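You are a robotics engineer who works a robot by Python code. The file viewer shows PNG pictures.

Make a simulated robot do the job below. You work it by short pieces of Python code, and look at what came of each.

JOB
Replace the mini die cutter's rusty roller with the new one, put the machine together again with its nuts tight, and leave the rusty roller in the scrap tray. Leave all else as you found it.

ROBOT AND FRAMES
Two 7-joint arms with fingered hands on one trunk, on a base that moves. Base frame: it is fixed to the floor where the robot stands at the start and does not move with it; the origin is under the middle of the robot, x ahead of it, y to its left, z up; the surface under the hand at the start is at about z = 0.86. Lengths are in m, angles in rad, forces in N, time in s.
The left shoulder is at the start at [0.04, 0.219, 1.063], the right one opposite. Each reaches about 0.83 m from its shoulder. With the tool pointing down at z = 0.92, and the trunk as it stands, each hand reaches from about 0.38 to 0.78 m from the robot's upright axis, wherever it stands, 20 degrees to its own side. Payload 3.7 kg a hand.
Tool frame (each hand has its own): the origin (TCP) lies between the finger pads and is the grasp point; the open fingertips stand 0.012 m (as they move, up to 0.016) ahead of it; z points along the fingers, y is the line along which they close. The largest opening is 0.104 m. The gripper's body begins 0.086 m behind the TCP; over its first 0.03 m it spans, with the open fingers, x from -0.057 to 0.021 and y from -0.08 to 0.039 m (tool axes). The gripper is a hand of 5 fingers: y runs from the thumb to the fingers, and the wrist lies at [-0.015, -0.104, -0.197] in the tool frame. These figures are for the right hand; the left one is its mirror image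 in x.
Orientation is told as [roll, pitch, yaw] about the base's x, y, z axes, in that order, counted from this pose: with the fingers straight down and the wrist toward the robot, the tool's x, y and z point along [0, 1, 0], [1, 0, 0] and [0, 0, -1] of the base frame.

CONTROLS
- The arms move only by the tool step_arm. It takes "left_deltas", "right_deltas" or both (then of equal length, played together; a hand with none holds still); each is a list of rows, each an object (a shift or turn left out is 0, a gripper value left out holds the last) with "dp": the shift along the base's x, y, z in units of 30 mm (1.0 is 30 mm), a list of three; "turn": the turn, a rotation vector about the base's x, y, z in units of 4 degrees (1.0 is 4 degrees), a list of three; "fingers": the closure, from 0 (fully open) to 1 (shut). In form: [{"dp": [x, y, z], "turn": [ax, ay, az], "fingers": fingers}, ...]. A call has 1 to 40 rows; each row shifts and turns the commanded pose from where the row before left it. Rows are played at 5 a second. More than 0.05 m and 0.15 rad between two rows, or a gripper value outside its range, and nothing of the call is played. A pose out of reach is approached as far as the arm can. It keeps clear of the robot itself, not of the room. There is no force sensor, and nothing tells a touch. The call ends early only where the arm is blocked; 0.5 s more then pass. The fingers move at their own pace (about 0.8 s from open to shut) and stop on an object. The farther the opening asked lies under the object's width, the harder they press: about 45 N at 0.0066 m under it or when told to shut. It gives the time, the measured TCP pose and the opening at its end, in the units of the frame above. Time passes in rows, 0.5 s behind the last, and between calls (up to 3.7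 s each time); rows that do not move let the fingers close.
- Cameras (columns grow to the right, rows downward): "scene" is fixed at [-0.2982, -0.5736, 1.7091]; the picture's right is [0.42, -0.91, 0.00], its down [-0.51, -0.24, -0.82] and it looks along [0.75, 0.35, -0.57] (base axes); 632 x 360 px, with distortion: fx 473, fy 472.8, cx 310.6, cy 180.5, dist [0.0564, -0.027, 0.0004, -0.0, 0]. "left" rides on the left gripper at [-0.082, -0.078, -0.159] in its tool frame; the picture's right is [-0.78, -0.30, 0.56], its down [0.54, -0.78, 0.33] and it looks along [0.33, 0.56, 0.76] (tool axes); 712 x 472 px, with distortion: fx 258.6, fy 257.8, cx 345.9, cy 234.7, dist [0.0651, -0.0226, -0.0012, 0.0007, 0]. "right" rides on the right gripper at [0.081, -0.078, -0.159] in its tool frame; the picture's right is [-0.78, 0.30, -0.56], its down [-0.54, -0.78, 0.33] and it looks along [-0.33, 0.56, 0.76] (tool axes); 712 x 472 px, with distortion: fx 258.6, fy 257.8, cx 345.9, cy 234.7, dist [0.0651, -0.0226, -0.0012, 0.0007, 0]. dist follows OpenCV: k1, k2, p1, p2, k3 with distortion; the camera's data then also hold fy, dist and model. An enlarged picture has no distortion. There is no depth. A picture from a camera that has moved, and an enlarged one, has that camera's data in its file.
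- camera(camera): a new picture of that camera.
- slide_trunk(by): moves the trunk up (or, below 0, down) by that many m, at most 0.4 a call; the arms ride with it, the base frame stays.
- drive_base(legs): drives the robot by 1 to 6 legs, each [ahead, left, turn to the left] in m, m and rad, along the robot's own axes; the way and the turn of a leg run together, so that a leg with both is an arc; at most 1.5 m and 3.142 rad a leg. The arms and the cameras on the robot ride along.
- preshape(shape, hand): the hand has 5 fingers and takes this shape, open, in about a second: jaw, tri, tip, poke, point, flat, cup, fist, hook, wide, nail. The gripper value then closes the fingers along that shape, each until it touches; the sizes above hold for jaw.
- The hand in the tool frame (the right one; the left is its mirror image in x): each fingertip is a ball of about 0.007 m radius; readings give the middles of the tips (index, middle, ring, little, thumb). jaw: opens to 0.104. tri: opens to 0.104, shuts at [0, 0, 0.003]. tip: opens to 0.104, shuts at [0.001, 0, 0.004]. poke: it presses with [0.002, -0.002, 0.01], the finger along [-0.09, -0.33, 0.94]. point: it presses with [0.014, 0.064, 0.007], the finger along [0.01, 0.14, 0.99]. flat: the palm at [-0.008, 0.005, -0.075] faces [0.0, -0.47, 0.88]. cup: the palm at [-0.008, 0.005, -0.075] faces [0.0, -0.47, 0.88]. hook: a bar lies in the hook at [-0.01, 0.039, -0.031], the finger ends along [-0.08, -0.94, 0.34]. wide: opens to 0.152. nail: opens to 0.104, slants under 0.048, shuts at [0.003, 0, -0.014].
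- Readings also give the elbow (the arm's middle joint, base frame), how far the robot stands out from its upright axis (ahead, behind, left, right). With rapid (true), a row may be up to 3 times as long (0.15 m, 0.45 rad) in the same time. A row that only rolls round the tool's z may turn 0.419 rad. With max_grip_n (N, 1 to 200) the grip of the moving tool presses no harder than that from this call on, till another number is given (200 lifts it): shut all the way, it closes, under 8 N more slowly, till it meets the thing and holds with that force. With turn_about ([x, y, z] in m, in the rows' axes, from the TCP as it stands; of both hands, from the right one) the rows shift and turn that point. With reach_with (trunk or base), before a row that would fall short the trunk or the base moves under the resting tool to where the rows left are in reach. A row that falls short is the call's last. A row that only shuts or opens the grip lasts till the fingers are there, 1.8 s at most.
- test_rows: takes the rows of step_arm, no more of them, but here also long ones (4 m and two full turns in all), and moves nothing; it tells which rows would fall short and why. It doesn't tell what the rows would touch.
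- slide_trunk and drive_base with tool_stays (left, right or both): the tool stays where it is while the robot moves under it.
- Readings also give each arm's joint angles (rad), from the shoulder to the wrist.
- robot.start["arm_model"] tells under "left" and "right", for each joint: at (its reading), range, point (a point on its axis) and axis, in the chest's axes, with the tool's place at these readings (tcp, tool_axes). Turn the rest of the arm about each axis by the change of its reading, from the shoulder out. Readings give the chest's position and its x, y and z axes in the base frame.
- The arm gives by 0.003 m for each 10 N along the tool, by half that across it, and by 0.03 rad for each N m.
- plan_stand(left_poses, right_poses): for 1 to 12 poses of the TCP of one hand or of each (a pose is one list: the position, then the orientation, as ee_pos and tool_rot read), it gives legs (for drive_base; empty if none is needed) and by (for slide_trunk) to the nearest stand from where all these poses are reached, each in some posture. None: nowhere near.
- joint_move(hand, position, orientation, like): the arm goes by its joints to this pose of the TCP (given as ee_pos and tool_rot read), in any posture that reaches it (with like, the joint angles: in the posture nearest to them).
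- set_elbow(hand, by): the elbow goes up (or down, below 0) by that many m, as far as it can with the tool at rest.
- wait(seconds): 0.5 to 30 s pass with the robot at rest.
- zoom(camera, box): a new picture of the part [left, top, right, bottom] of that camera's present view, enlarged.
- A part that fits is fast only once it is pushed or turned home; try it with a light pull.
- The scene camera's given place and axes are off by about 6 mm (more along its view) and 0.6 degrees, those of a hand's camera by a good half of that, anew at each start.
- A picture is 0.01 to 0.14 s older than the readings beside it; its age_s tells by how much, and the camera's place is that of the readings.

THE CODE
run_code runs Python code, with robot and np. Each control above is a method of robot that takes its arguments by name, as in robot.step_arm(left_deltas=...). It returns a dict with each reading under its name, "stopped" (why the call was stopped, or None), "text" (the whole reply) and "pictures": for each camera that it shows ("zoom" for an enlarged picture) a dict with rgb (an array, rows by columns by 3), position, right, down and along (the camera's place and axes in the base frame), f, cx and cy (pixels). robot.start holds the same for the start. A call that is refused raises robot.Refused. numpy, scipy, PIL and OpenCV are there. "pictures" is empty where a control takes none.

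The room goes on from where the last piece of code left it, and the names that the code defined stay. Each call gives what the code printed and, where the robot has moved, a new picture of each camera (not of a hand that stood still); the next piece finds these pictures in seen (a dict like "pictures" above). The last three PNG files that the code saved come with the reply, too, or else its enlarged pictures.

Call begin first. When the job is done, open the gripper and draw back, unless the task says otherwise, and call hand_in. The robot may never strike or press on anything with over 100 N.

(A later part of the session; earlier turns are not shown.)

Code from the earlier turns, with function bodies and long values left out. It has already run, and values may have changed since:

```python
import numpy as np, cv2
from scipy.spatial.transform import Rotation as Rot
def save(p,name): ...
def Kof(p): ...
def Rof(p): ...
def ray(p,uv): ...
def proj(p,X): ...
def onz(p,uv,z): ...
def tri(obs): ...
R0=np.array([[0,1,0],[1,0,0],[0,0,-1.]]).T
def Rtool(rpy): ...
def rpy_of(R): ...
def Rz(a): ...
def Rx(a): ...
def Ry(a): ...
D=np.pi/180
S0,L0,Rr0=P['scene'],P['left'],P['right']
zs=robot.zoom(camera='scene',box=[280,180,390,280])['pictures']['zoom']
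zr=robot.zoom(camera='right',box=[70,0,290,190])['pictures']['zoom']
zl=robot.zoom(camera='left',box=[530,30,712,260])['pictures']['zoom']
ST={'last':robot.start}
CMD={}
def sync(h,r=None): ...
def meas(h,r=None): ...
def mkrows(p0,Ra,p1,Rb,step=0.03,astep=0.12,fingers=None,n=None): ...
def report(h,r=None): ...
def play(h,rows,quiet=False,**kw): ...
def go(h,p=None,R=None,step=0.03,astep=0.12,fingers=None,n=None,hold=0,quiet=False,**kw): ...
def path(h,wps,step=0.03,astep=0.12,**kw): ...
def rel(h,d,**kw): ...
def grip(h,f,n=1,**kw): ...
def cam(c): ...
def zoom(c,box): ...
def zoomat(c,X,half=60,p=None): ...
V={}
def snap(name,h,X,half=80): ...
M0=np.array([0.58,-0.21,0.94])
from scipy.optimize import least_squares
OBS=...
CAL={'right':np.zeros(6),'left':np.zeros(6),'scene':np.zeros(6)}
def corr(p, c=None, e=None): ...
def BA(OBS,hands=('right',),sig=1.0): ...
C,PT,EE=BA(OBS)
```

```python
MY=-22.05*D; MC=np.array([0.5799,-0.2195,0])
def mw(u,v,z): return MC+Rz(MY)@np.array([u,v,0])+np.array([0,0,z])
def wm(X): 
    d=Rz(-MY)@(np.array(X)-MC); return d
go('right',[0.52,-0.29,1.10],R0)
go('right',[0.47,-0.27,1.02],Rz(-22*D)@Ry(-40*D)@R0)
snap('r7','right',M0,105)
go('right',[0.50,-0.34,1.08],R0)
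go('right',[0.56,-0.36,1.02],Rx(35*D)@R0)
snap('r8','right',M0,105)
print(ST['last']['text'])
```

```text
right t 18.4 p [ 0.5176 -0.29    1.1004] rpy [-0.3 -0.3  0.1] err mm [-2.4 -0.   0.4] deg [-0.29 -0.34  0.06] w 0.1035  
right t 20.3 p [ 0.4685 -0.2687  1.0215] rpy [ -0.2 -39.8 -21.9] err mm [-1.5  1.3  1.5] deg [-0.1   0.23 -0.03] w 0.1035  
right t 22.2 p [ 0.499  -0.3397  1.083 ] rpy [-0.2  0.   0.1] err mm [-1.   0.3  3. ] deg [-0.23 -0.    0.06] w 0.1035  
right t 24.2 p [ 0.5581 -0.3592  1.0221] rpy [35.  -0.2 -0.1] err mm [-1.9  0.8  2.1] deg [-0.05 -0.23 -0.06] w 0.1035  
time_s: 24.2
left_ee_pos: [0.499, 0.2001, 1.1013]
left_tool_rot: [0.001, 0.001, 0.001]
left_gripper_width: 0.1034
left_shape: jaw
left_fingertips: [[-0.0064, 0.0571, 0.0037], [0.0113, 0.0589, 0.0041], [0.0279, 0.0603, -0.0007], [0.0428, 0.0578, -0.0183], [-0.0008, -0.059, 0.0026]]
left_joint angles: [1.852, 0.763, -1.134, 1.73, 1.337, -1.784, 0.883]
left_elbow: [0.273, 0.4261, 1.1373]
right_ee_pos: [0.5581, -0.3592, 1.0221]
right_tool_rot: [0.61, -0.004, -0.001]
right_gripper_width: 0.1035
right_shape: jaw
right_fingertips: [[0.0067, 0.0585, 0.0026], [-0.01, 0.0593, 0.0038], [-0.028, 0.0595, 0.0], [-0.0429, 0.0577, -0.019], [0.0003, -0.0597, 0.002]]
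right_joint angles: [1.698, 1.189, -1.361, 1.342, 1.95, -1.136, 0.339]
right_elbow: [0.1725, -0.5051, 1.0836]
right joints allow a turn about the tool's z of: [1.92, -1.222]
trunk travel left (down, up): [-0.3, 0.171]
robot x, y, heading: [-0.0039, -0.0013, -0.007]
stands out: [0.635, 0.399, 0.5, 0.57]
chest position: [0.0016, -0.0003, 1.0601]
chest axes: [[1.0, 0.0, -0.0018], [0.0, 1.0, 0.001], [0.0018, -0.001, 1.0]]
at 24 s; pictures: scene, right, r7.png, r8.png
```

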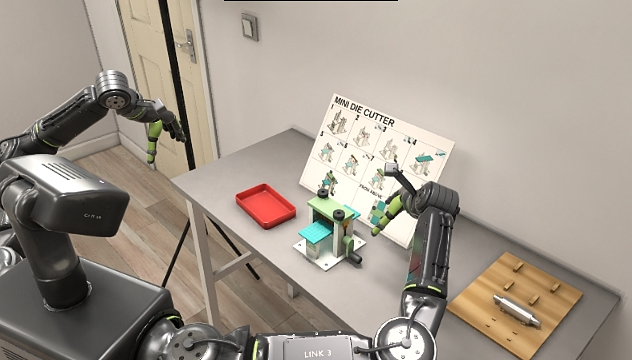

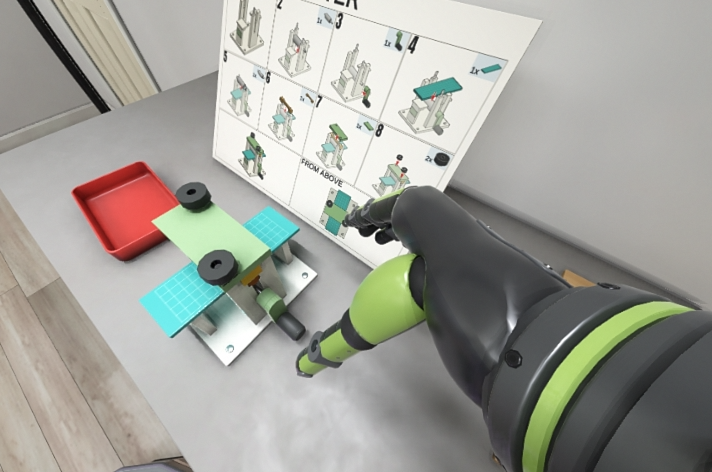

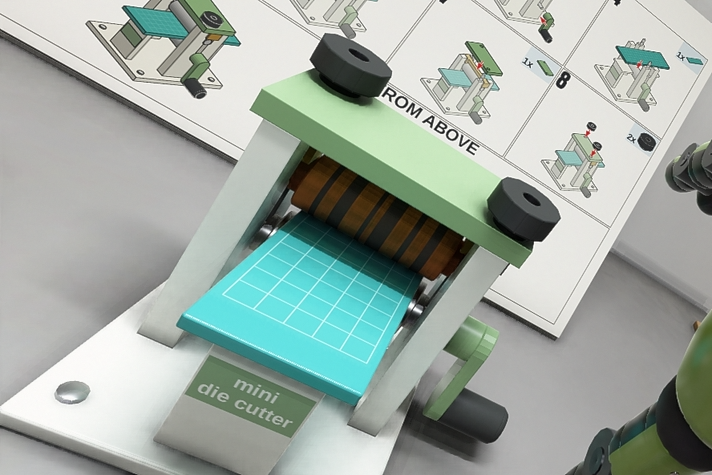

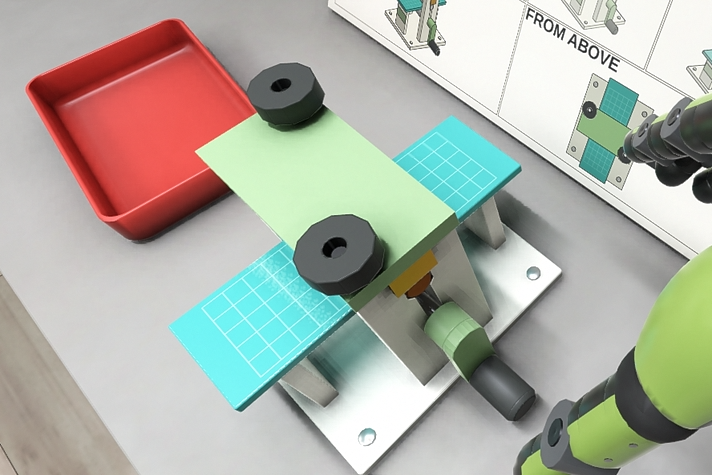

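```python
OBS['r7']=dict(nutL=(356,54),nutR=(531,199),sFL=(72,392),pFL=(262,87),mFL=(184,316),mFR=(361,396))
OBS['r8']=dict(nutL=(280.5,85.5),nutR=(334,247),sFR=(367,436),sBR=(533,273),pFL=(195,151),pBR=(456,215),mFL=(168,327),mFR=(236,408),mBL=(454,115),mBR=(522,166))
zs['hand']='scene'; V['s0']=zs; zl['hand']='left'; V['l0']=zl
OBS['s0']=dict(nutR=(329.5,117.5),nutL=(272.5,41),sFR=(285,302),sFL=(189,232.5),sBR=(403.5,221.5),mFL=(184,188),mFR=(239,226),pFL=(216.5,78),pBR=(385,116))
OBS['l0']=dict(nutL=(439,113),sFL=(438,424),mFL=(553,404),pFL=(428,247),mBL=(579,43))
C,PT,EE=BA(OBS,hands=('right','scene','left')); CAL.update(C)
for n,x in PT.items(): print(n,wm(x))
save(zoom('right',[215,0,345,90]),'a.png')
save(zoom('right',[215,60,345,150]),'b.png')
save(zoom('right',[300,110,460,200]),'c.png')
```

```text
r1 rms 0.86 e [-0.23  0.13 -0.18] [-0.01  0.    0.02] []
r2 rms 1.09 e [-0.06  0.05  0.21] [ 0.01 -0.01 -0.04] ['mBL']
r3 rms 1.23 e [ 0.06 -0.21  0.03] [-0.04 -0.    0.  ] ['mFL']
r4 rms 1.38 e [ 0.11 -0.23 -0.62] [-0.03 -0.03 -0.04] ['mBL']
r5 rms 0.39 e [-0.25 -0.03 -0.02] [-0.02  0.05  0.  ] []
r6 rms 0.97 e [0.43 0.12 0.28] [ 0.   -0.03  0.02] ['pBR']
r0 rms 0.52 e [-0.45  0.22  0.11] [0.03 0.04 0.03] []
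r7 rms 0.64 e [0.04 0.31 0.19] [ 0.04 -0.02  0.  ] []
r8 rms 1.08 e [ 0.27 -0.16 -0.08] [-0.04 -0.03  0.  ] ['mBL']
s0 rms 0.6 e [ 0. -0. -0.] [ 0. -0. -0.] []
l0 rms 47.5 e [ 0.05 -0.21  0.02] [0.03 0.01 0.05] ['mBL', 'mFL', 'pFL', 'sFL']
right [ 1.58  0.95 -6.25] [-0.24  0.39 -0.12] sd [0.78 0.74 1.03] [0.11 0.12 0.12]
scene [0.79 1.61 1.78] [ 0.44 -0.07  0.42] sd [4.54 4.69 4.08] [0.23 0.22 0.22]
left [  8.08 -12.9   -2.01] [-2.02 -1.34 -0.25] sd [2.85 3.88 1.91] [0.62 0.4  0.33]
mBL [ 0.6668 -0.2265  0.9431] [1.  0.7 1.8]
mBR [ 0.6475 -0.2783  0.9378] [0.7 0.6 1.1]
mFL [ 0.5127 -0.1613  0.9384] [0.5 0.5 0.8]
mFR [ 0.4911 -0.214   0.9384] [0.5 0.5 0.8]
nutL [ 0.6132 -0.1841  1.0046] [0.5 0.5 0.9]
nutR [ 0.547  -0.2545  1.0054] [0.5 0.5 0.9]
pBR [ 0.5825 -0.2822  0.9889] [0.5 0.5 0.9]
pFL [ 0.5768 -0.1567  0.9891] [0.5 0.5 0.9]
sBR [ 0.6181 -0.2891  0.8689] [0.7 0.6 1.3]
sFL [ 0.5416 -0.1497  0.8682] [0.6 0.6 1. ]
sFR [ 0.5038 -0.2422  0.8686] [0.5 0.5 1.1]
mBL [0.0832 0.0262 0.9431]
mBR [ 0.0847 -0.0291  0.9378]
mFL [-0.0841  0.0287  0.9384]
mFR [-0.0844 -0.0282  0.9384]
nutL [0.0176 0.0453 1.0046]
nutR [-0.0173 -0.0448  1.0054]
pBR [ 0.026  -0.0572  0.9889]
pFL [-0.0265  0.057   0.9891]
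sBR [ 0.0616 -0.0502  0.8689]
sFL [-0.0617  0.0503  0.8682]
sFR [-0.062  -0.0496  0.8686]
at 24 s; pictures: a.png, b.png, c.png
```

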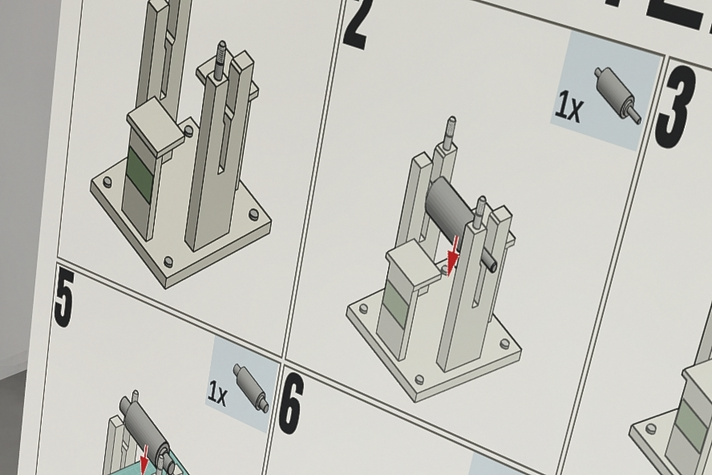

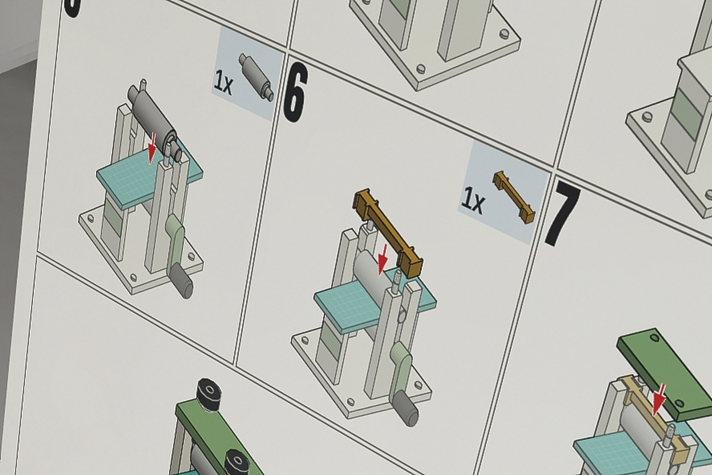

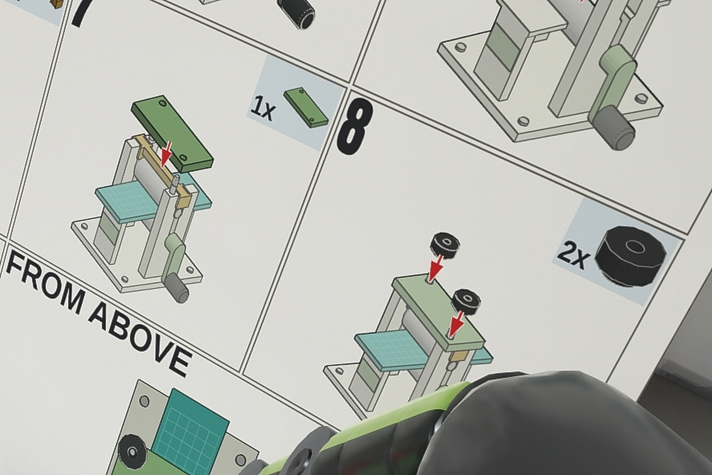

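```python
del OBS['l0']['mBL']; CAL['left']=np.zeros(6)
C,PT,EE=BA(OBS,hands=('right','scene','left')); CAL.update(C)
for n,x in PT.items(): print(n,wm(x))
go('right',[0.50,-0.36,1.08],R0)
r=robot.preshape(shape='tri',hand='right'); ST['last']=r; print(r['right_fingertips'],r['right_gripper_width'])
for f in (0.3,0.5,0.6,0.7,0.8,0.9):
    r=grip('right',f,2,quiet=True); print(f,r['right_gripper_width'],r['right_fingertips'])
    if f==0.7: 
        save(cam('right'),'a.png'); save(zoomat('scene',CMD['right'][0]+[0,0,0.04],45),'b.png')
r=grip('right',0.5,2)
```

```text
r1 rms 0.77 e [-0.12  0.04 -0.28] [-0.01  0.02  0.05] []
r2 rms 0.54 e [-0.08  0.07  0.18] [ 0.02 -0.01 -0.01] []
r3 rms 1.04 e [ 0.01 -0.36  0.09] [-0.05  0.   -0.02] []
r4 rms 0.56 e [ 0.14 -0.24 -0.61] [-0.01 -0.03 -0.01] []
r5 rms 0.39 e [-0.3  -0.04 -0.02] [-0.01  0.05  0.  ] []
r6 rms 0.96 e [0.37 0.1  0.25] [ 0.01 -0.03  0.02] ['pBR']
r0 rms 0.48 e [-0.36  0.19  0.11] [0.02 0.03 0.02] []
r7 rms 0.99 e [0.01 0.44 0.22] [ 0.05 -0.04 -0.01] ['nutL']
r8 rms 0.7 e [ 0.27 -0.13 -0.03] [-0.04 -0.   -0.02] []
s0 rms 0.58 e [ 0. -0. -0.] [ 0. -0. -0.] []
l0 rms 2.56 e [ 0.06 -0.04  0.03] [-0.   -0.01  0.02] ['pFL']
right [ 2.25  1.22 -5.71] [-0.2   0.25 -0.14] sd [0.76 0.72 1.  ] [0.11 0.12 0.11]
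scene [1.5  1.76 1.48] [ 0.45 -0.1   0.47] sd [4.58 4.68 4.03] [0.23 0.22 0.22]
left [ 0.07 -3.31  0.01] [-0.03 -0.14 -0.29] sd [1.69 1.89 1.59] [0.26 0.25 0.27]
mBL [ 0.6696 -0.2252  0.9376] [0.8 0.6 1.2]
mBR [ 0.6476 -0.2781  0.9375] [0.7 0.6 1.1]
mFL [ 0.5126 -0.1614  0.9384] [0.5 0.5 0.8]
mFR [ 0.491  -0.2141  0.9385] [0.5 0.5 0.8]
nutL [ 0.6126 -0.1845  1.0054] [0.5 0.5 0.9]
nutR [ 0.547  -0.2547  1.0053] [0.4 0.5 0.8]
pBR [ 0.5826 -0.2822  0.9886] [0.5 0.5 0.9]
pFL [ 0.5766 -0.1569  0.9891] [0.5 0.5 0.9]
sBR [ 0.6181 -0.289   0.8686] [0.7 0.6 1.3]
sFL [ 0.5413 -0.1498  0.8686] [0.6 0.6 1. ]
sFR [ 0.5037 -0.2421  0.8684] [0.5 0.5 1.1]
mBL [0.0852 0.0283 0.9376]
mBR [ 0.0847 -0.0289  0.9375]
mFL [-0.0842  0.0286  0.9384]
mFR [-0.0844 -0.0284  0.9385]
nutL [0.0171 0.0447 1.0054]
nutR [-0.0173 -0.0449  1.0053]
pBR [ 0.0261 -0.0571  0.9886]
pFL [-0.0266  0.0568  0.9891]
sBR [ 0.0615 -0.05    0.8686]
sFL [-0.062   0.0501  0.8686]
sFR [-0.0621 -0.0496  0.8684]
right t 25.9 p [ 0.4996 -0.3599  1.0817] rpy [-0.1 -0.2 -0.1] err mm [-0.4  0.1  1.7] deg [-0.11 -0.23 -0.11] w 0.1035  
[[0.0089, 0.0579, 0.0034], [-0.0089, 0.059, 0.0043], [-0.0248, -0.0078, -0.0517], [-0.0356, -0.0092, -0.0566], [0.0003, -0.0597, 0.002]] 0.102
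0.3 0.0701 [[0.0092, 0.0438, 0.0049], [-0.0087, 0.0424, 0.0033], [-0.0245, -0.0074, -0.0547], [-0.0363, -0.0076, -0.0612], [0.0, -0.0431, 0.0036]]
0.5 0.0513 [[0.0091, 0.033, 0.0035], [-0.0088, 0.0337, 0.0031], [-0.0245, -0.0074, -0.0547], [-0.0356, -0.0077, -0.0605], [-0.0002, -0.0345, 0.0036]]
0.6 0.0404 [[0.0091, 0.0275, 0.0047], [-0.0091, 0.0279, 0.0041], [-0.0245, -0.0074, -0.0547], [-0.0358, -0.0081, -0.0618], [-0.0004, -0.028, 0.0032]]
0.7 0.0319 [[0.0077, 0.0227, 0.0034], [-0.0087, 0.023, 0.0037], [-0.0264, -0.0069, -0.0556], [-0.0364, -0.0085, -0.0609], [0.0003, -0.0226, 0.0035]]
0.8 0.018 [[0.0093, 0.017, 0.0046], [-0.0091, 0.0172, 0.0049], [-0.0234, -0.0068, -0.0545], [-0.0368, -0.0078, -0.0622], [-0.0001, -0.0157, 0.0016]]
0.9 0.0091 [[0.0091, 0.0116, 0.0043], [-0.0092, 0.0118, 0.0032], [-0.0244, -0.0072, -0.0558], [-0.0368, -0.0078, -0.0622], [0.0005, -0.0126, 0.0035]]
right t 35.3 p [ 0.4994 -0.36    1.0814] rpy [ 0.2 -0.3 -0.1] err mm [-0.6 -0.   1.4] deg [ 0.17 -0.29 -0.11] w 0.0504
at 35 s; pictures: scene, right, a.png, b.png
```

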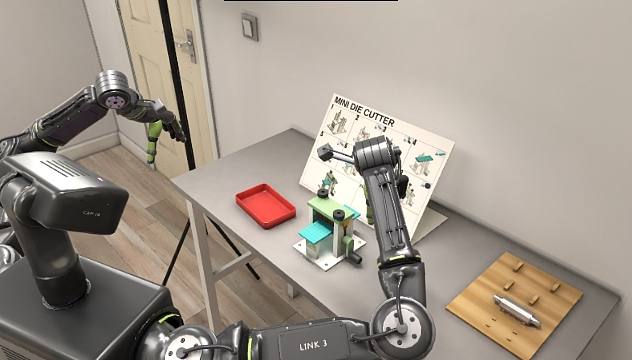

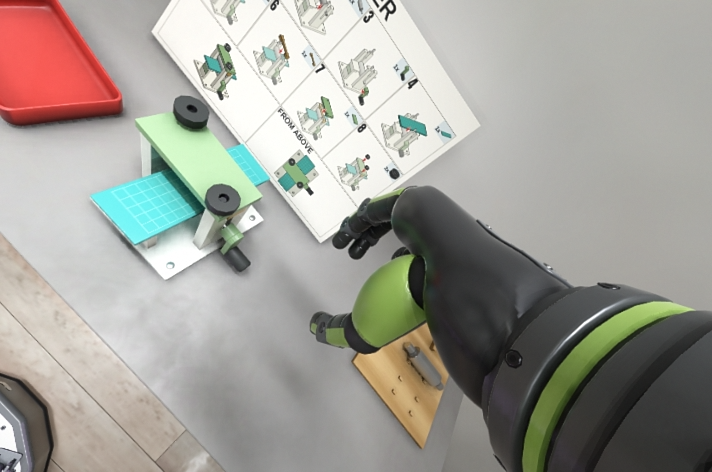

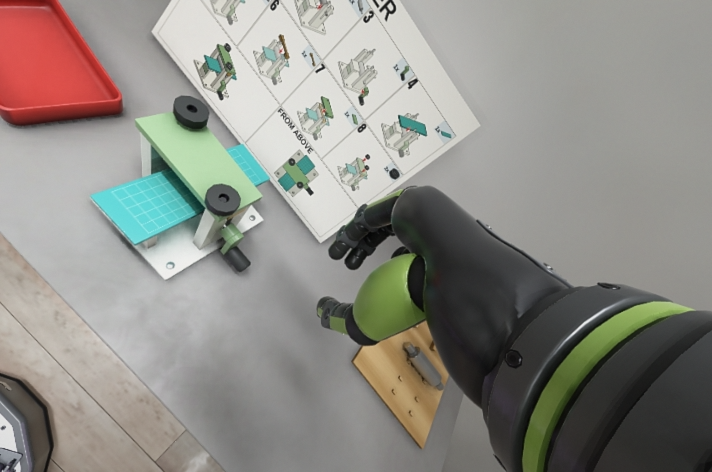

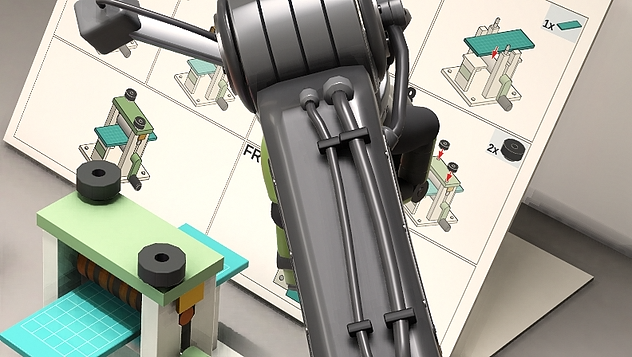

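```python
def cf(p,h): q=dict(p); q['hand']=h; return corr(q)
S=cf(S0,'scene'); cur=cf(seen['right'],'right'); f1=cf(V['r1']['full'],'right'); f8=cf(V['r8']['full'],'right'); f3=cf(V['r3']['full'],'right'); f0=cf(Rr0,'right')
for n,o in dict(TR=[(S,(455,141)),(f1,(503,174)),(cur,(480,126)),(f8,(543,19)),(f3,(553,214))],BR=[(S,(408,248)),(f1,(353,269)),(cur,(320,242)),(f0,(310,167))],BL=[(S,(300,186)),(f1,(207,84)),(cur,(152,33)),(f8,(214,157)),(f3,(257,124))]).items():
    X,e=tri(o); print(n,X,wm(X),np.round(e*1000,1))
q=corr(V['r4'])
for uv in [(193,135),(308,122),(235,89),(265,86),(243,178)]: print(np.linalg.norm(onz(q,uv,1.0054)-PT['nutL']))
print('table edge',[wm(onz(S,uv,0.86)) for uv in [(171,179),(250,246),(340,321),(292,127),(622,293),(570,352)]])
print('tray',[ (onz(S,uv,0.885),wm(onz(S,uv,0.885))) for uv in [(235,196),(265,183),(297,210),(265,225)]])
print('board',[ (onz(S,uv,0.868),wm(onz(S,uv,0.868))) for uv in [(446,307),(505,251),(583,292)]])
```

```text
TR [ 0.7889 -0.4643  1.1236] [ 0.2856 -0.1484  1.1236] [2.1 1.3 0.7 1.5 2.2]
BR [ 0.653  -0.4098  0.863 ] [ 0.1392 -0.1489  0.863 ] [1.4 0.8 2.1 1.2]
BL [ 0.8094 -0.0188  0.8587] [0.1374 0.2722 0.8587] [6.4 3.6 0.8 2.5 0.8]
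0.014557780909929643
0.014227738484452678
0.014360091424567846
0.014500926784233802
0.014652990792963153
table edge [array([-0.1415,  0.5786,  0.86  ]), array([-0.1532,  0.1457,  0.86  ]), array([-0.1583, -0.1897,  0.86  ]), array([0.3769, 0.5789, 0.86  ]), array([ 0.3766, -0.5789,  0.86  ]), array([ 0.1285, -0.5649,  0.86  ])]
tray [(array([0.6413, 0.1109, 0.885 ]), array([-0.0671,  0.3293,  0.885 ])), (array([0.7375, 0.0633, 0.885 ]), array([0.0399, 0.3212, 0.885 ])), (array([ 0.6552, -0.087 ,  0.885 ]), array([0.02  , 0.1511, 0.885 ])), (array([ 0.5594, -0.0367,  0.885 ]), array([-0.0877,  0.1617,  0.885 ]))]
board [(array([ 0.4915, -0.5404,  0.868 ]), array([ 0.0385, -0.3306,  0.868 ])), (array([ 0.7396, -0.6396,  0.868 ]), array([ 0.3058, -0.3294,  0.868 ])), (array([ 0.6684, -0.8152,  0.868 ]), array([ 0.3057, -0.5188,  0.868 ]))]
at 35 s; pictures: none, as the robot has not moved
```

```python
lib3=r'''
AM=robot.start['arm_model']
def fk(h,q,r=None,pts=False):
    r=r or ST['last']; m=AM[h]; R=np.eye(3); t=np.zeros(3); P=[]
    for i in range(7):
        a=np.array(m['axis'][i]); a=a/np.linalg.norm(a); p=np.array(m['point'][i])
        P.append(R@p+t)
        Ri=Rot.from_rotvec(a*(q[i]-m['at'][i])).as_matrix(); ti=p-Ri@p
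        t=R@ti+t; R=R@Ri
    Rc=np.array(r['chest axes']).T; pc=np.array(r['chest position'])
    p=Rc@(R@np.array(m['tcp'])+t)+pc; Rt=Rc@R@np.array(m['tool_axes']).T
    if pts: return p,Rt,np.array([Rc@x+pc for x in P])
    return p,Rt
def ik(h,p,R,q0=None,r=None,margin=0.06):
    r=r or ST['last']; q0=np.array(r[h+'_joint angles'] if q0 is None else q0,float)
    rg=np.array(AM[h]['range']); lo=rg[:,0]+margin; hi=rg[:,1]-margin
    def f(q):
        pp,RR=fk(h,q,r); return np.concatenate([(pp-p)*10,Rot.from_matrix(RR@R.T).as_rotvec(),0.003*(q-q0)])
    s=least_squares(f,np.clip(q0,lo+1e-4,hi-1e-4),bounds=(lo,hi),max_nfev=60)
    return s.x,np.linalg.norm(s.fun[:3])/10,np.linalg.norm(s.fun[3:6])
def test(h,wps,step=0.04,astep=0.14):
    p0,Ra=CMD[h]; rows=[]
    for p,R in wps:
        p=p0 if p is None else np.array(p,float); R=Ra if R is None else R
        rows+=mkrows(p0,Ra,p,R,n=1); p0,Ra=p,R
    return robot.test_rows(**{h+'_deltas':rows})['text']
'''
open('lib3.py','w').write(lib3); exec(lib3)
print(fk('right',ST['last']['right_joint angles'])[0],meas('right')[0])
for n in ('nutR','nutL'):
    X=PT[n]
    print(n,test('right',[(X+[0,0,0.04],R0),(X,R0)]+[(X,Rz(a*D)@R0) for a in (-30,-60,-90,-100,-110,-60,0,30,60,70,80,90)]))
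```

```text
[ 0.4969 -0.3572  1.0846] [ 0.4994 -0.36    1.0814]
nutR every row is in reach
right fingertips at the last pose, as now bent (base frame): [[0.537, -0.221, 1.003], [0.555, -0.221, 1.003], [0.571, -0.261, 1.062], [0.583, -0.262, 1.069], [0.546, -0.288, 1.004]]
nutL right hand would fall short: row 7 (row 7: joint 3, 6 at its end (1 is at the shoulder); short by 0.001 m and 0.122 rad; another posture of the arm reaches the last pose; with reach_with the robot looks for a place from which the rows are in reach)
right fingertips at the last pose, as now bent (base frame): [[0.602, -0.151, 1.003], [0.62, -0.151, 1.004], [0.636, -0.191, 1.062], [0.648, -0.192, 1.069], [0.611, -0.218, 1.004]]
at 35 s; pictures: scene
```

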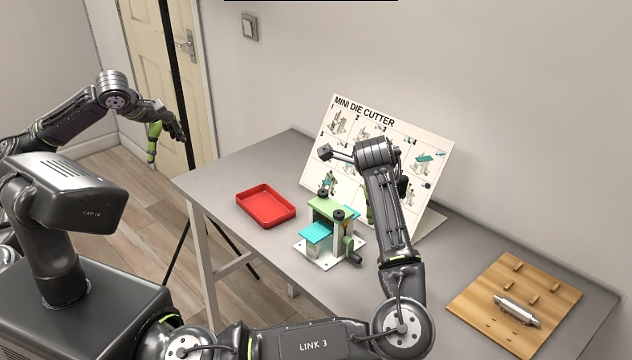

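```python
lib4=r'''
def sample(p,X):
    sh=X.shape[:2]; K,d=Kof(p); c=(X.reshape(-1,3)-np.array(p['position']))@Rof(p)
    x=c[:,0]/c[:,2]; y=c[:,1]/c[:,2]; r2=x*x+y*y; k=1+d[0]*r2+d[1]*r2*r2+d[4]*r2**3
    xd=x*k+2*d[2]*x*y+d[3]*(r2+2*x*x); yd=y*k+d[2]*(r2+2*y*y)+2*d[3]*x*y
    u=(K[0,0]*xd+K[0,2]); v=(K[1,1]*yd+K[1,2]); u[c[:,2]<=0]=-99
    return cv2.remap(p['rgb'],u.reshape(sh).astype(np.float32),v.reshape(sh).astype(np.float32),cv2.INTER_CUBIC)
def plane(p,O,ex,ey,w,h,ppm=8000,grid=0.01,gamma=1.0,marks=()):
    # picture laid onto the plane through O; ex to the right, ey upward; w,h are half sizes
    O=np.array(O,float); ex=np.array(ex,float); ey=np.array(ey,float)
    W=int(2*w*ppm); H=int(2*h*ppm)
    a,b=np.meshgrid((np.arange(W)-W/2)/ppm,(H/2-np.arange(H))/ppm)
    im=sample(p,O+a[...,None]*ex+b[...,None]*ey)
    if gamma!=1: im=(255*(im/255.)**gamma).astype(np.uint8)
    im=np.ascontiguousarray(im)
    if grid:
        ov=im.copy()
        for k in range(-int(w/grid),int(w/grid)+1):
            x=int(round(W/2+k*grid*ppm)); cv2.line(ov,(x,0),(x,H),(255,0,0) if k==0 else (255,255,0),1); cv2.putText(im,'%g'%round(k*grid*1000),(x+2,12),0,0.4,(255,0,0),1)
        for k in range(-int(h/grid),int(h/grid)+1):
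            y=int(round(H/2-k*grid*ppm)); cv2.line(ov,(0,y),(W,y),(255,0,0) if k==0 else (255,255,0),1); cv2.putText(im,'%g'%round(k*grid*1000),(2,y-2),0,0.4,(255,0,0),1)
        im=cv2.addWeighted(im,0.65,ov,0.35,0)
    for m in marks:
        cv2.circle(im,(int(round((W/2+m[0]*ppm)*16)),int(round((H/2-m[1]*ppm)*16))),int(m[2]*ppm*16),(255,0,255),1,cv2.LINE_AA,4)
    return im
EU=Rz(MY)@[1,0,0]; EV=Rz(MY)@[0,1,0]; EZ=np.array([0,0,1.])
def top(p,O,w=0.03,h=0.03,**k): return plane(p,O,-EV,EU,w,h,**k)   # right = -v, up = +u
def side(p,O,w=0.04,h=0.03,**k):
    d=np.array(O)-p['position']; d[2]=0; d/=np.linalg.norm(d); return plane(p,O,np.cross(d,EZ),EZ,w,h,**k)
def look(c,X,size=0.04):
    # enlarged, corrected picture round X; size = half height in m
    p=cam(c); p['hand']=c; q=corr(p); dist=np.linalg.norm(np.array(X)-q['position'])
    uv=proj(q,X)[0]; rr=np.hypot(uv[0]-p['cx'],uv[1]-p['cy'])/p['f']
    half=max(size/dist*p['f']*(1+rr*rr),12); H,W=p['rgb'].shape[:2]
    hw=half*W/H; 
    z=zoom(c,[max(0,uv[0]-hw),max(0,uv[1]-half),min(W,uv[0]+hw),min(H,uv[1]+half)]); z['hand']=c; z['raw']=dict(z)
    if c!='scene': z['pose']=meas(c)
    return corr(z)
def hcat(*ims):
    H=max(i.shape[0] for i in ims); return np.hstack([np.pad(i,((0,H-i.shape[0]),(0,4),(0,0))) for i in ims])
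def vcat(*ims):
    W=max(i.shape[1] for i in ims); return np.vstack([np.pad(i,((0,4),(0,W-i.shape[1]),(0,0))) for i in ims])
def goc(h,p,R=None,it=2,tol=0.0005,**kw):
    # go there, then trim the command until the reading is at p
    p=np.array(p,float); off=meas(h)[0]-CMD[h][0]
    go(h,p-off,R,quiet=True,**kw)
    for i in range(it):
        e=p-meas(h)[0]
        if np.abs(e).max()<tol: break
        rel(h,e,quiet=True)
    report(h)
'''
open('lib4.py','w').write(lib4); exec(lib4)
RL=Rz(-35*D)@Ry(-50*D)@R0
print(test('left',[([0.58,0.05,1.06],RL),([0.58,0.03,0.99],RL)]))
path('left',[([0.58,0.05,1.06],RL),([0.58,0.03,0.99],RL)])
goc('right',PT['nutR']+[0,0,0.03],R0)
a=look('right',PT['nutR'],0.045); b=look('left',PT['nutR'],0.05)
save(a,'a.png'); save(top(a,PT['nutR'],0.025,0.025,ppm=12000,gamma=0.6,marks=[(0,0,0.0145)]),'b.png'); save(side(b,PT['nutR'],0.05,0.04),'c.png')
```

```text
every row is in reach
left fingertips at the last pose, as now bent (base frame): [[0.608, 0.004, 1.033], [0.619, 0.017, 1.033], [0.627, 0.032, 1.037], [0.622, 0.054, 1.047], [0.55, 0.052, 0.944]]
left t 38.8 p [0.5813 0.0311 0.9924] rpy [  0.  -50.  -35.2] err mm [1.3 1.1 2.4] deg [-0.01 -0.02 -0.18] w 0.1039  
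right t 41.6 p [ 0.5461 -0.2562  1.0351] rpy [ 0.1 -0.2 -0.1] err mm [-2.6 -0.5  2.9] deg [ 0.06 -0.17 -0.06] w 0.0504
at 42 s; pictures: scene, right, left, a.png, b.png, c.png
```

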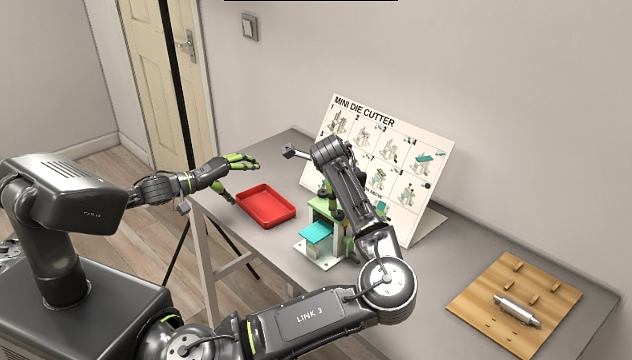

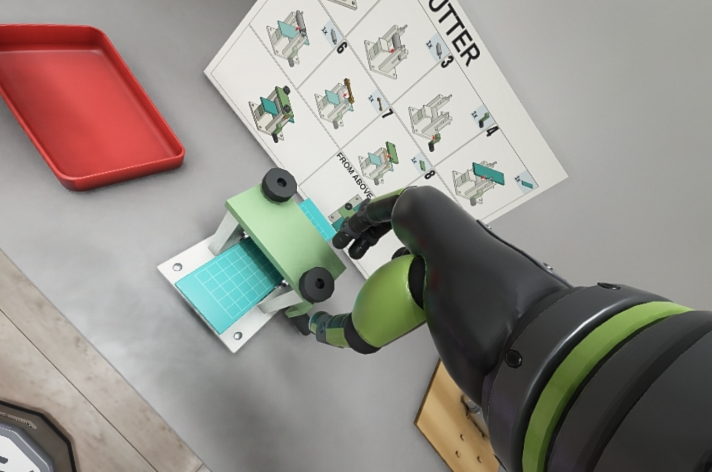

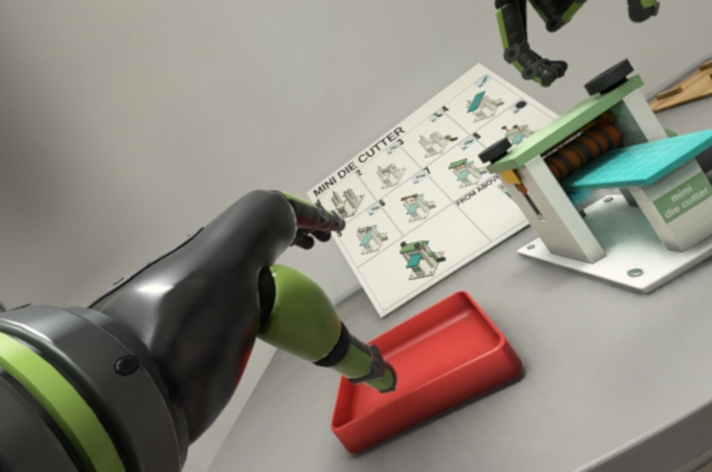

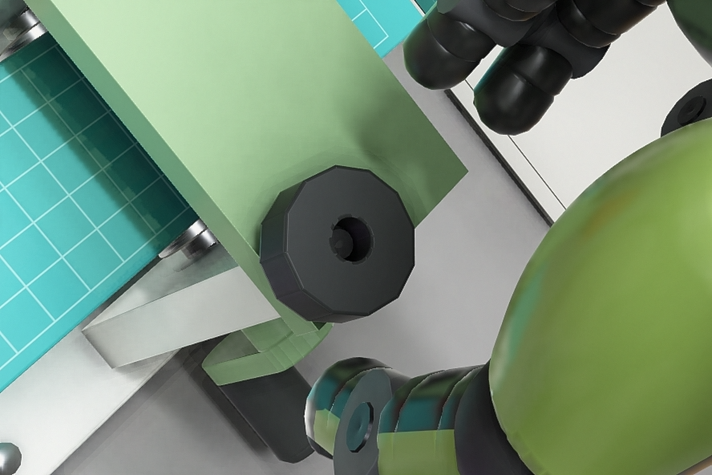

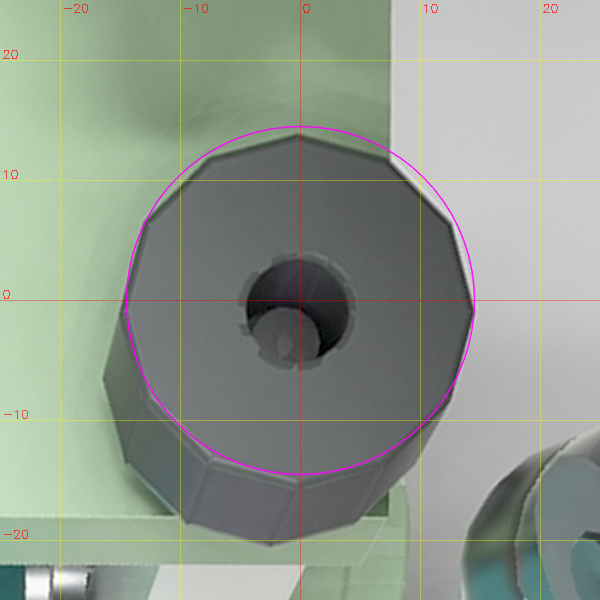

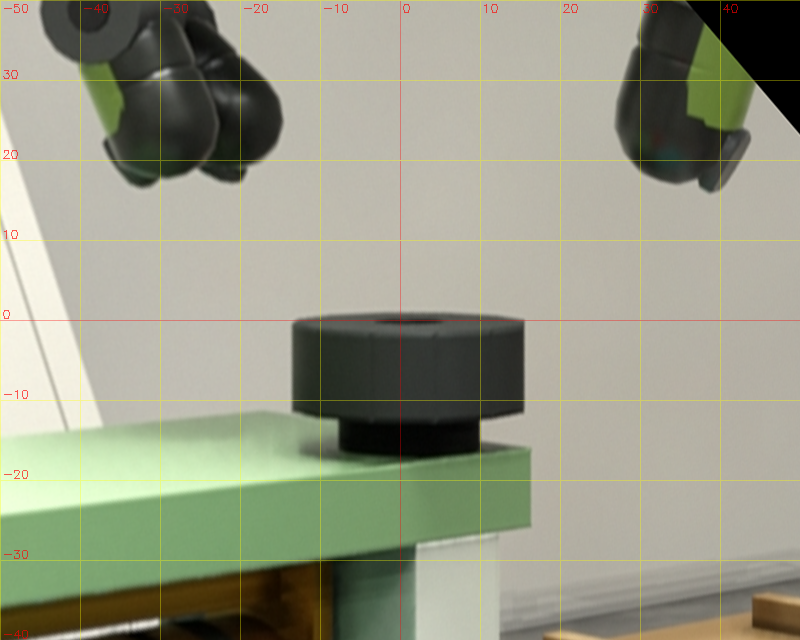

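```python
OFF={'right':np.array([-0.0018,0.0003,0.0022])}
NR=np.array([0.5468,-0.2545,1.0054]); NL=np.array([0.6124,-0.1843,1.0054])
def RY(a): return Rz(a*D)@R0
def gt(p,R=None,h='right',**k): return go(h,np.array(p)-OFF[h],R,**k)
gt(NR+[0,0,0.03],RY(-67))
gt(NR+[0,0,0.0],step=0.01)
def nutviews(X,n='a'):
    a=look('right',X,0.04); b=look('left',X,0.045)
    p,R=meas('right'); d=p-X
    im=hcat(top(a,X,0.03,0.03,ppm=10000,gamma=0.6,marks=[(0,0,0.0145),(-d@EV,d@EU,0.001)]),side(b,X,0.04,0.03,ppm=10000,gamma=0.7))
    save(im,n+'.png'); return a,b
a,b=nutviews(NR)
```

```text
right t 44.6 p [ 0.5476 -0.2536  1.0353] rpy [ -0.3  -0.1 -66.9] err mm [-1.   1.2  2.1] deg [-0.16  0.24  0.08] w 0.0504  
right t 45.6 p [ 0.5465 -0.2542  1.0042] rpy [ -0.3  -0.1 -66.9] err mm [-2.1  0.6  1. ] deg [-0.16  0.24  0.08] w 0.0504
at 46 s; pictures: scene, right, a.png
```

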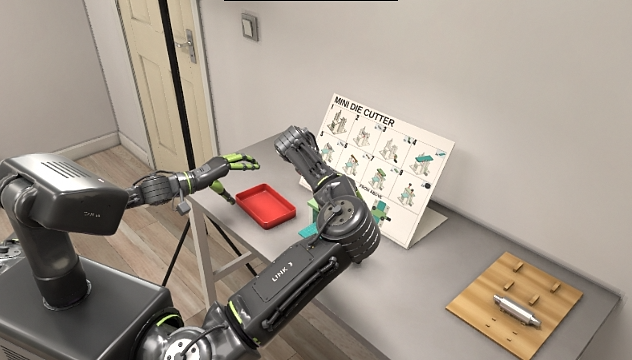

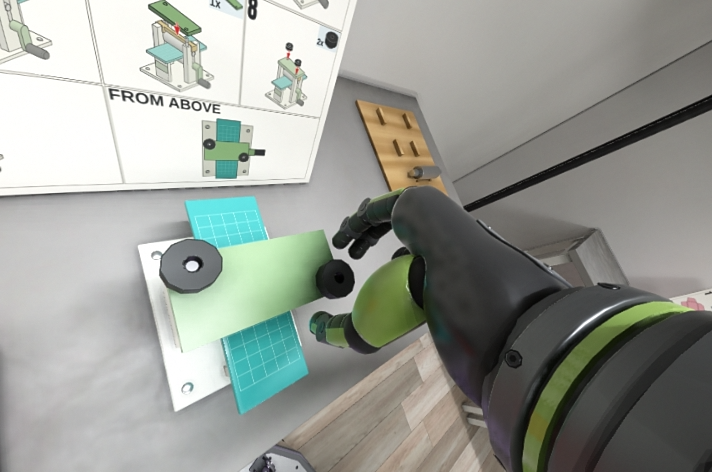

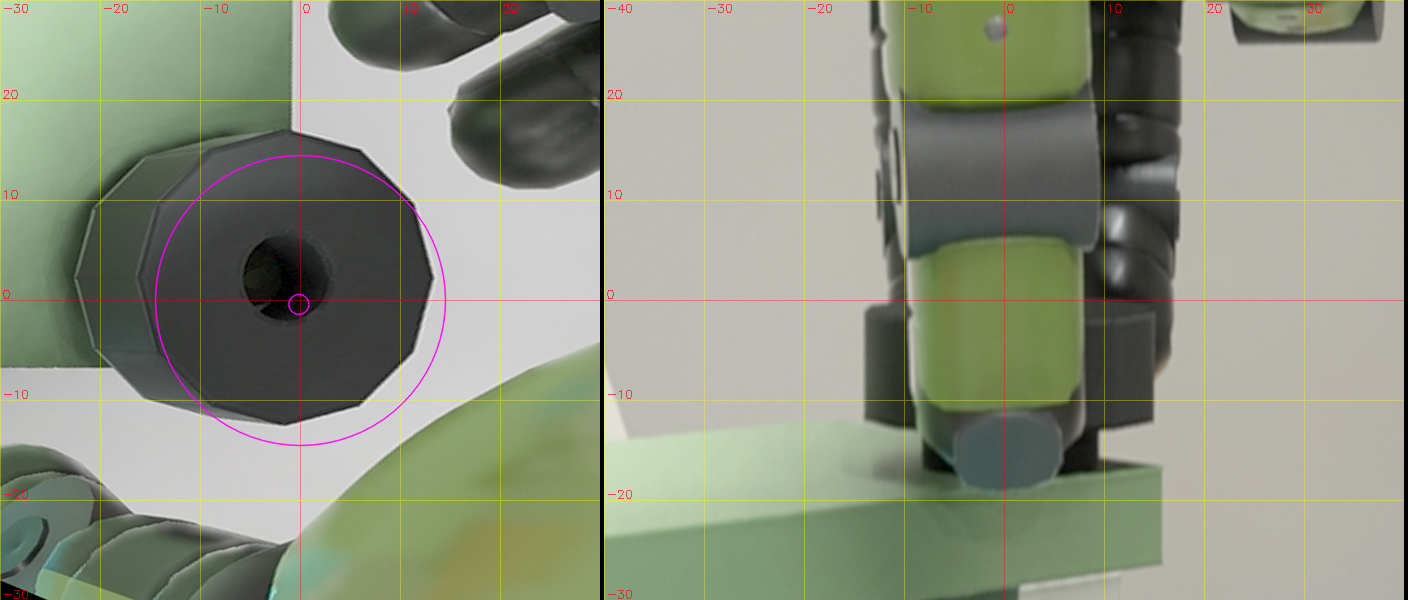

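```python
def tips(h,r=None):
    r=r or ST['last']; p,R=meas(h,r); return p+np.array(r[h+'_fingertips'])@R.T
def overlay(p,pts,rad=0.007):
    im=p['rgb'].copy(); im=(255*(im/255.)**0.6).astype(np.uint8)
    for X in pts:
        d=X-p['position']; d/=np.linalg.norm(d); e1=np.cross(d,[0.1,0.2,1]); e1/=np.linalg.norm(e1); e2=np.cross(d,e1)
        t=np.linspace(0,2*np.pi,40)[:,None]; uv=proj(p,X+rad*(np.cos(t)*e1+np.sin(t)*e2))
        cv2.polylines(im,[(uv*16).astype(np.int32)],True,(255,0,255),1,cv2.LINE_AA,4)
    return im
a=look('right',NR,0.055)
T=tips('right')[[0,1,4]]
save(overlay(a,T),'a.png'); 
raw=a['raw']; save(overlay(raw,T),'b.png')
p,R=meas('right'); print((np.array(raw['position'])-p)@R, R.T@Rof(raw))
for k in ('r1','r2','r3','r4','r5','r6','r7','r8'):
    p,R=V[k]['pose']; print(k,(np.array(V[k]['position'])-p)@R, Rot.from_matrix(R.T@Rof(V[k])).as_rotvec()/D)
```

```text
[ 0.083  -0.0771 -0.1585] [[-0.7772 -0.5339 -0.3331]
 [ 0.2962 -0.7773  0.555 ]
 [-0.5552  0.3327  0.7623]]
r1 [ 0.0809 -0.0792 -0.1584] [-38.5615  38.507  143.7523]
r2 [ 0.0822 -0.0781 -0.1588] [-38.647   38.412  143.6239]
r3 [ 0.0815 -0.0789 -0.1578] [-38.5507  38.4914 143.6669]
r4 [ 0.0806 -0.0792 -0.1586] [-38.5595  38.4003 143.7028]
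r5 [ 0.0807 -0.0787 -0.1594] [-38.5135  38.5716 143.6678]
r6 [ 0.082  -0.0793 -0.1579] [-38.46    38.5073 143.6067]
r7 [ 0.0802 -0.0797 -0.1593] [-38.6444  38.4257 143.6413]
r8 [ 0.0806 -0.0786 -0.158 ] [-38.6143  38.4543 143.5833]
at 46 s; pictures: a.png, b.png
```

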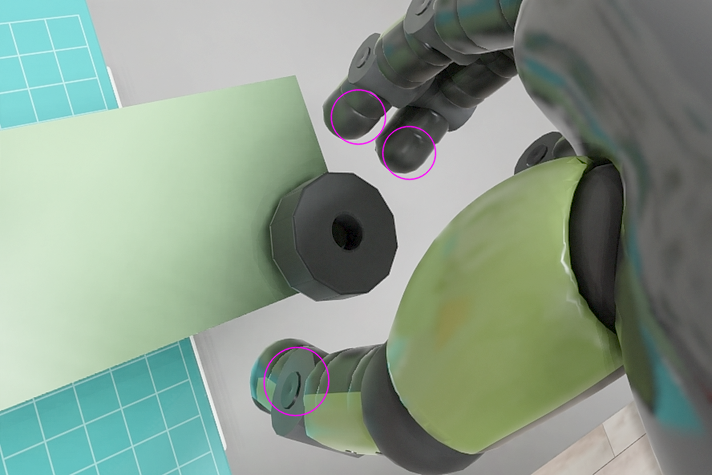

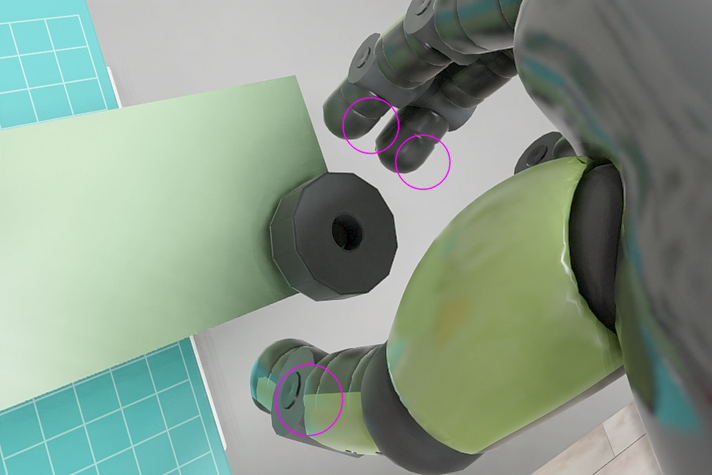

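```python
lib5=r'''
from scipy.ndimage import map_coordinates, gaussian_filter
from scipy.spatial import ConvexHull
def mount(h):
    t,Rm=HE[h]; return t,Rm
def attach(z,p,R,h):
    # the picture with its camera placed by the fixed mount on the tool pose (p,R)
    t,Rm=HE[h]; q=dict(z); q['position']=p+R@t; q['right'],q['down'],q['along']=(R@Rm).T; return q
def nutverts(c,th,Rn=np.eye(3),r=0.0146,hh=0.0115):
    t=th+np.arange(12)*30*D; ring=np.c_[r*np.cos(t),r*np.sin(t),0*t]
    return np.vstack([ring,ring-[0,0,hh]])@Rn.T+c
def fitnut(q,c0,th0=None,Rn=np.eye(3),free=(0,1),rng=(14,7,4,3),axes=None):
    g=gaussian_filter(np.log(q['rgb'].astype(float).mean(2)+25),1.0); c=np.array(c0,float)
    axes=np.eye(3)[list(free)] if axes is None else np.array(axes)
    best=None
    for th in ([th0] if th0 is not None else [0,10*D,20*D]):
        c=np.array(c0,float)
        for w in rng:
            uv=proj(q,nutverts(c,th,Rn)); hv=ConvexHull(uv).vertices; cen=uv.mean(0); rows=[]
            for i,j in zip(hv,np.roll(hv,-1)):
                e=uv[j]-uv[i]; L=np.linalg.norm(e); n=np.array([e[1],-e[0]])/L
                if n@(uv[i]-cen)<0: n=-n
                for s in np.linspace(0.15,0.85,max(2,int(L/5))):
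                    p=uv[i]+s*e; t=np.arange(-w,w+.01,0.25); v=map_coordinates(g,[p[1]+t*n[1],p[0]+t*n[0]],order=1,mode='nearest')
                    dv=np.gradient(v,0.25); k=dv.argmax()
                    if dv[k]>0.06 and 0<k<len(t)-1: rows.append((i,j,s,*(p+t[k]*n),*n))
            A=np.array(rows); I=A[:,0].astype(int); J=A[:,1].astype(int)
            def f(x):
                u=proj(q,nutverts(c+x[:-2]@axes*1e-3,th+x[-2]*D,Rn)); pp=u[I]+A[:,2:3]*(u[J]-u[I])
                return np.r_[((pp-A[:,3:5])*A[:,5:7]).sum(1)+x[-1],x[-1]*1.0]
            s=least_squares(f,np.zeros(len(axes)+2),loss='cauchy',f_scale=1.0)
            c=c+s.x[:-2]@axes*1e-3; th=th+s.x[-2]*D
        sc=(np.abs(s.fun)<0.8).sum()
        if best is None or sc>best[0]: best=(sc,c,th%(30*D),np.median(np.abs(s.fun)),len(A))
    return best[1],best[2],(int(best[0]),round(float(best[3]),2),best[4])
def drawnut(q,c,th,Rn=np.eye(3)):
    im=(255*(q['rgb']/255.)**0.6).astype(np.uint8); uv=proj(q,nutverts(c,th,Rn))
    for k in (0,12): cv2.polylines(im,[(uv[k:k+12]*16).astype(np.int32)],True,(255,0,255),1,cv2.LINE_AA,4)
    return im
'''
open('lib5.py','w').write(lib5); exec(lib5)
HE={}
ts=[];Rs=[]
for k in ('r1','r2','r3','r4','r5','r6','r7','r8'):
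    p,R=V[k]['pose']; q=corr(V[k]); ts.append((q['position']-p)@R); Rs.append(R.T@Rof(q))
HE['right']=(np.mean(ts,0),Rot.from_matrix(Rs).mean().as_matrix()); print(HE['right'][0])
LOG=[]
def rec():
    z=look('right',NR,0.04); pc,Rc=CMD['right']; pm,Rm=meas('right')
    q=attach(z,pc+OFF['right'],Rc,'right'); c,th,sc=fitnut(q,NR)
    c2,_,_=fitnut(z,NR); c3,_,_=fitnut(attach(z,pm,Rm,'right'),NR)
    print('yaw',round(rpy_of(Rc)[2]/D),'cmd',np.round((c-NR)*1000,1),'cam',np.round((c2-NR)*1000,1),'tcp',np.round((c3-NR)*1000,1),round(th/D,1),sc)
    LOG.append(dict(z=z,pc=pc.copy(),Rc=Rc.copy(),pm=pm,Rm=Rm)); return drawnut(q,c,th)
ims=[rec()]
for y in (-37,-7,23,53):
    go('right',None,RY(y),hold=1); ims.append(rec())
save(vcat(hcat(*ims[:2]),hcat(*ims[3:])),'a.png')
```

```text
[ 0.0806 -0.0824 -0.1637]
yaw -67 cmd [-0.2 -0.1  0. ] cam [2.5 0.2 0. ] tcp [-0.2  1.   0. ] 6.9 (74, 0.51, 95)
right t 47.3 p [ 0.546  -0.2538  1.0047] rpy [ -0.3  -0.1 -36.8] err mm [-2.6  1.   1.5] deg [-0.3   0.08  0.22] w 0.0504  
yaw -37 cmd [ 0.2 -0.5  0. ] cam [-0.4  0.5  0. ] tcp [-0.7  0.6  0. ] 7.6 (64, 0.59, 103)
right t 48.8 p [ 0.5466 -0.2547  1.0045] rpy [-0.3  0.  -6.8] err mm [-2.   0.1  1.3] deg [-0.34  0.04  0.24] w 0.0504  
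yaw -7 cmd [-0.1 -0.3  0. ] cam [-0.2 -0.9  0. ] tcp [-0.7 -0.1  0. ] 6.9 (66, 0.56, 100)
right t 50.2 p [ 0.5462 -0.2549  1.0057] rpy [-0.2  0.1 23. ] err mm [-2.4 -0.1  2.5] deg [-0.23 -0.04 -0.02] w 0.0504  
yaw 23 cmd [0.2 0.5 0. ] cam [ 1.  -0.2  0. ] tcp [-0.3 -0.   0. ] 7.1 (57, 0.63, 102)
right t 51.6 p [ 0.5472 -0.2554  1.0048] rpy [-0.2 -0.1 53.3] err mm [-1.4 -0.6  1.6] deg [-0.01 -0.21  0.28] w 0.0504  
yaw 53 cmd [ 0.3 -0.5  0. ] cam [ 0.9 -0.2  0. ] tcp [ 0.4 -1.5  0. ] 7.3 (62, 0.51, 94)
at 52 s; pictures: scene, right, a.png
```

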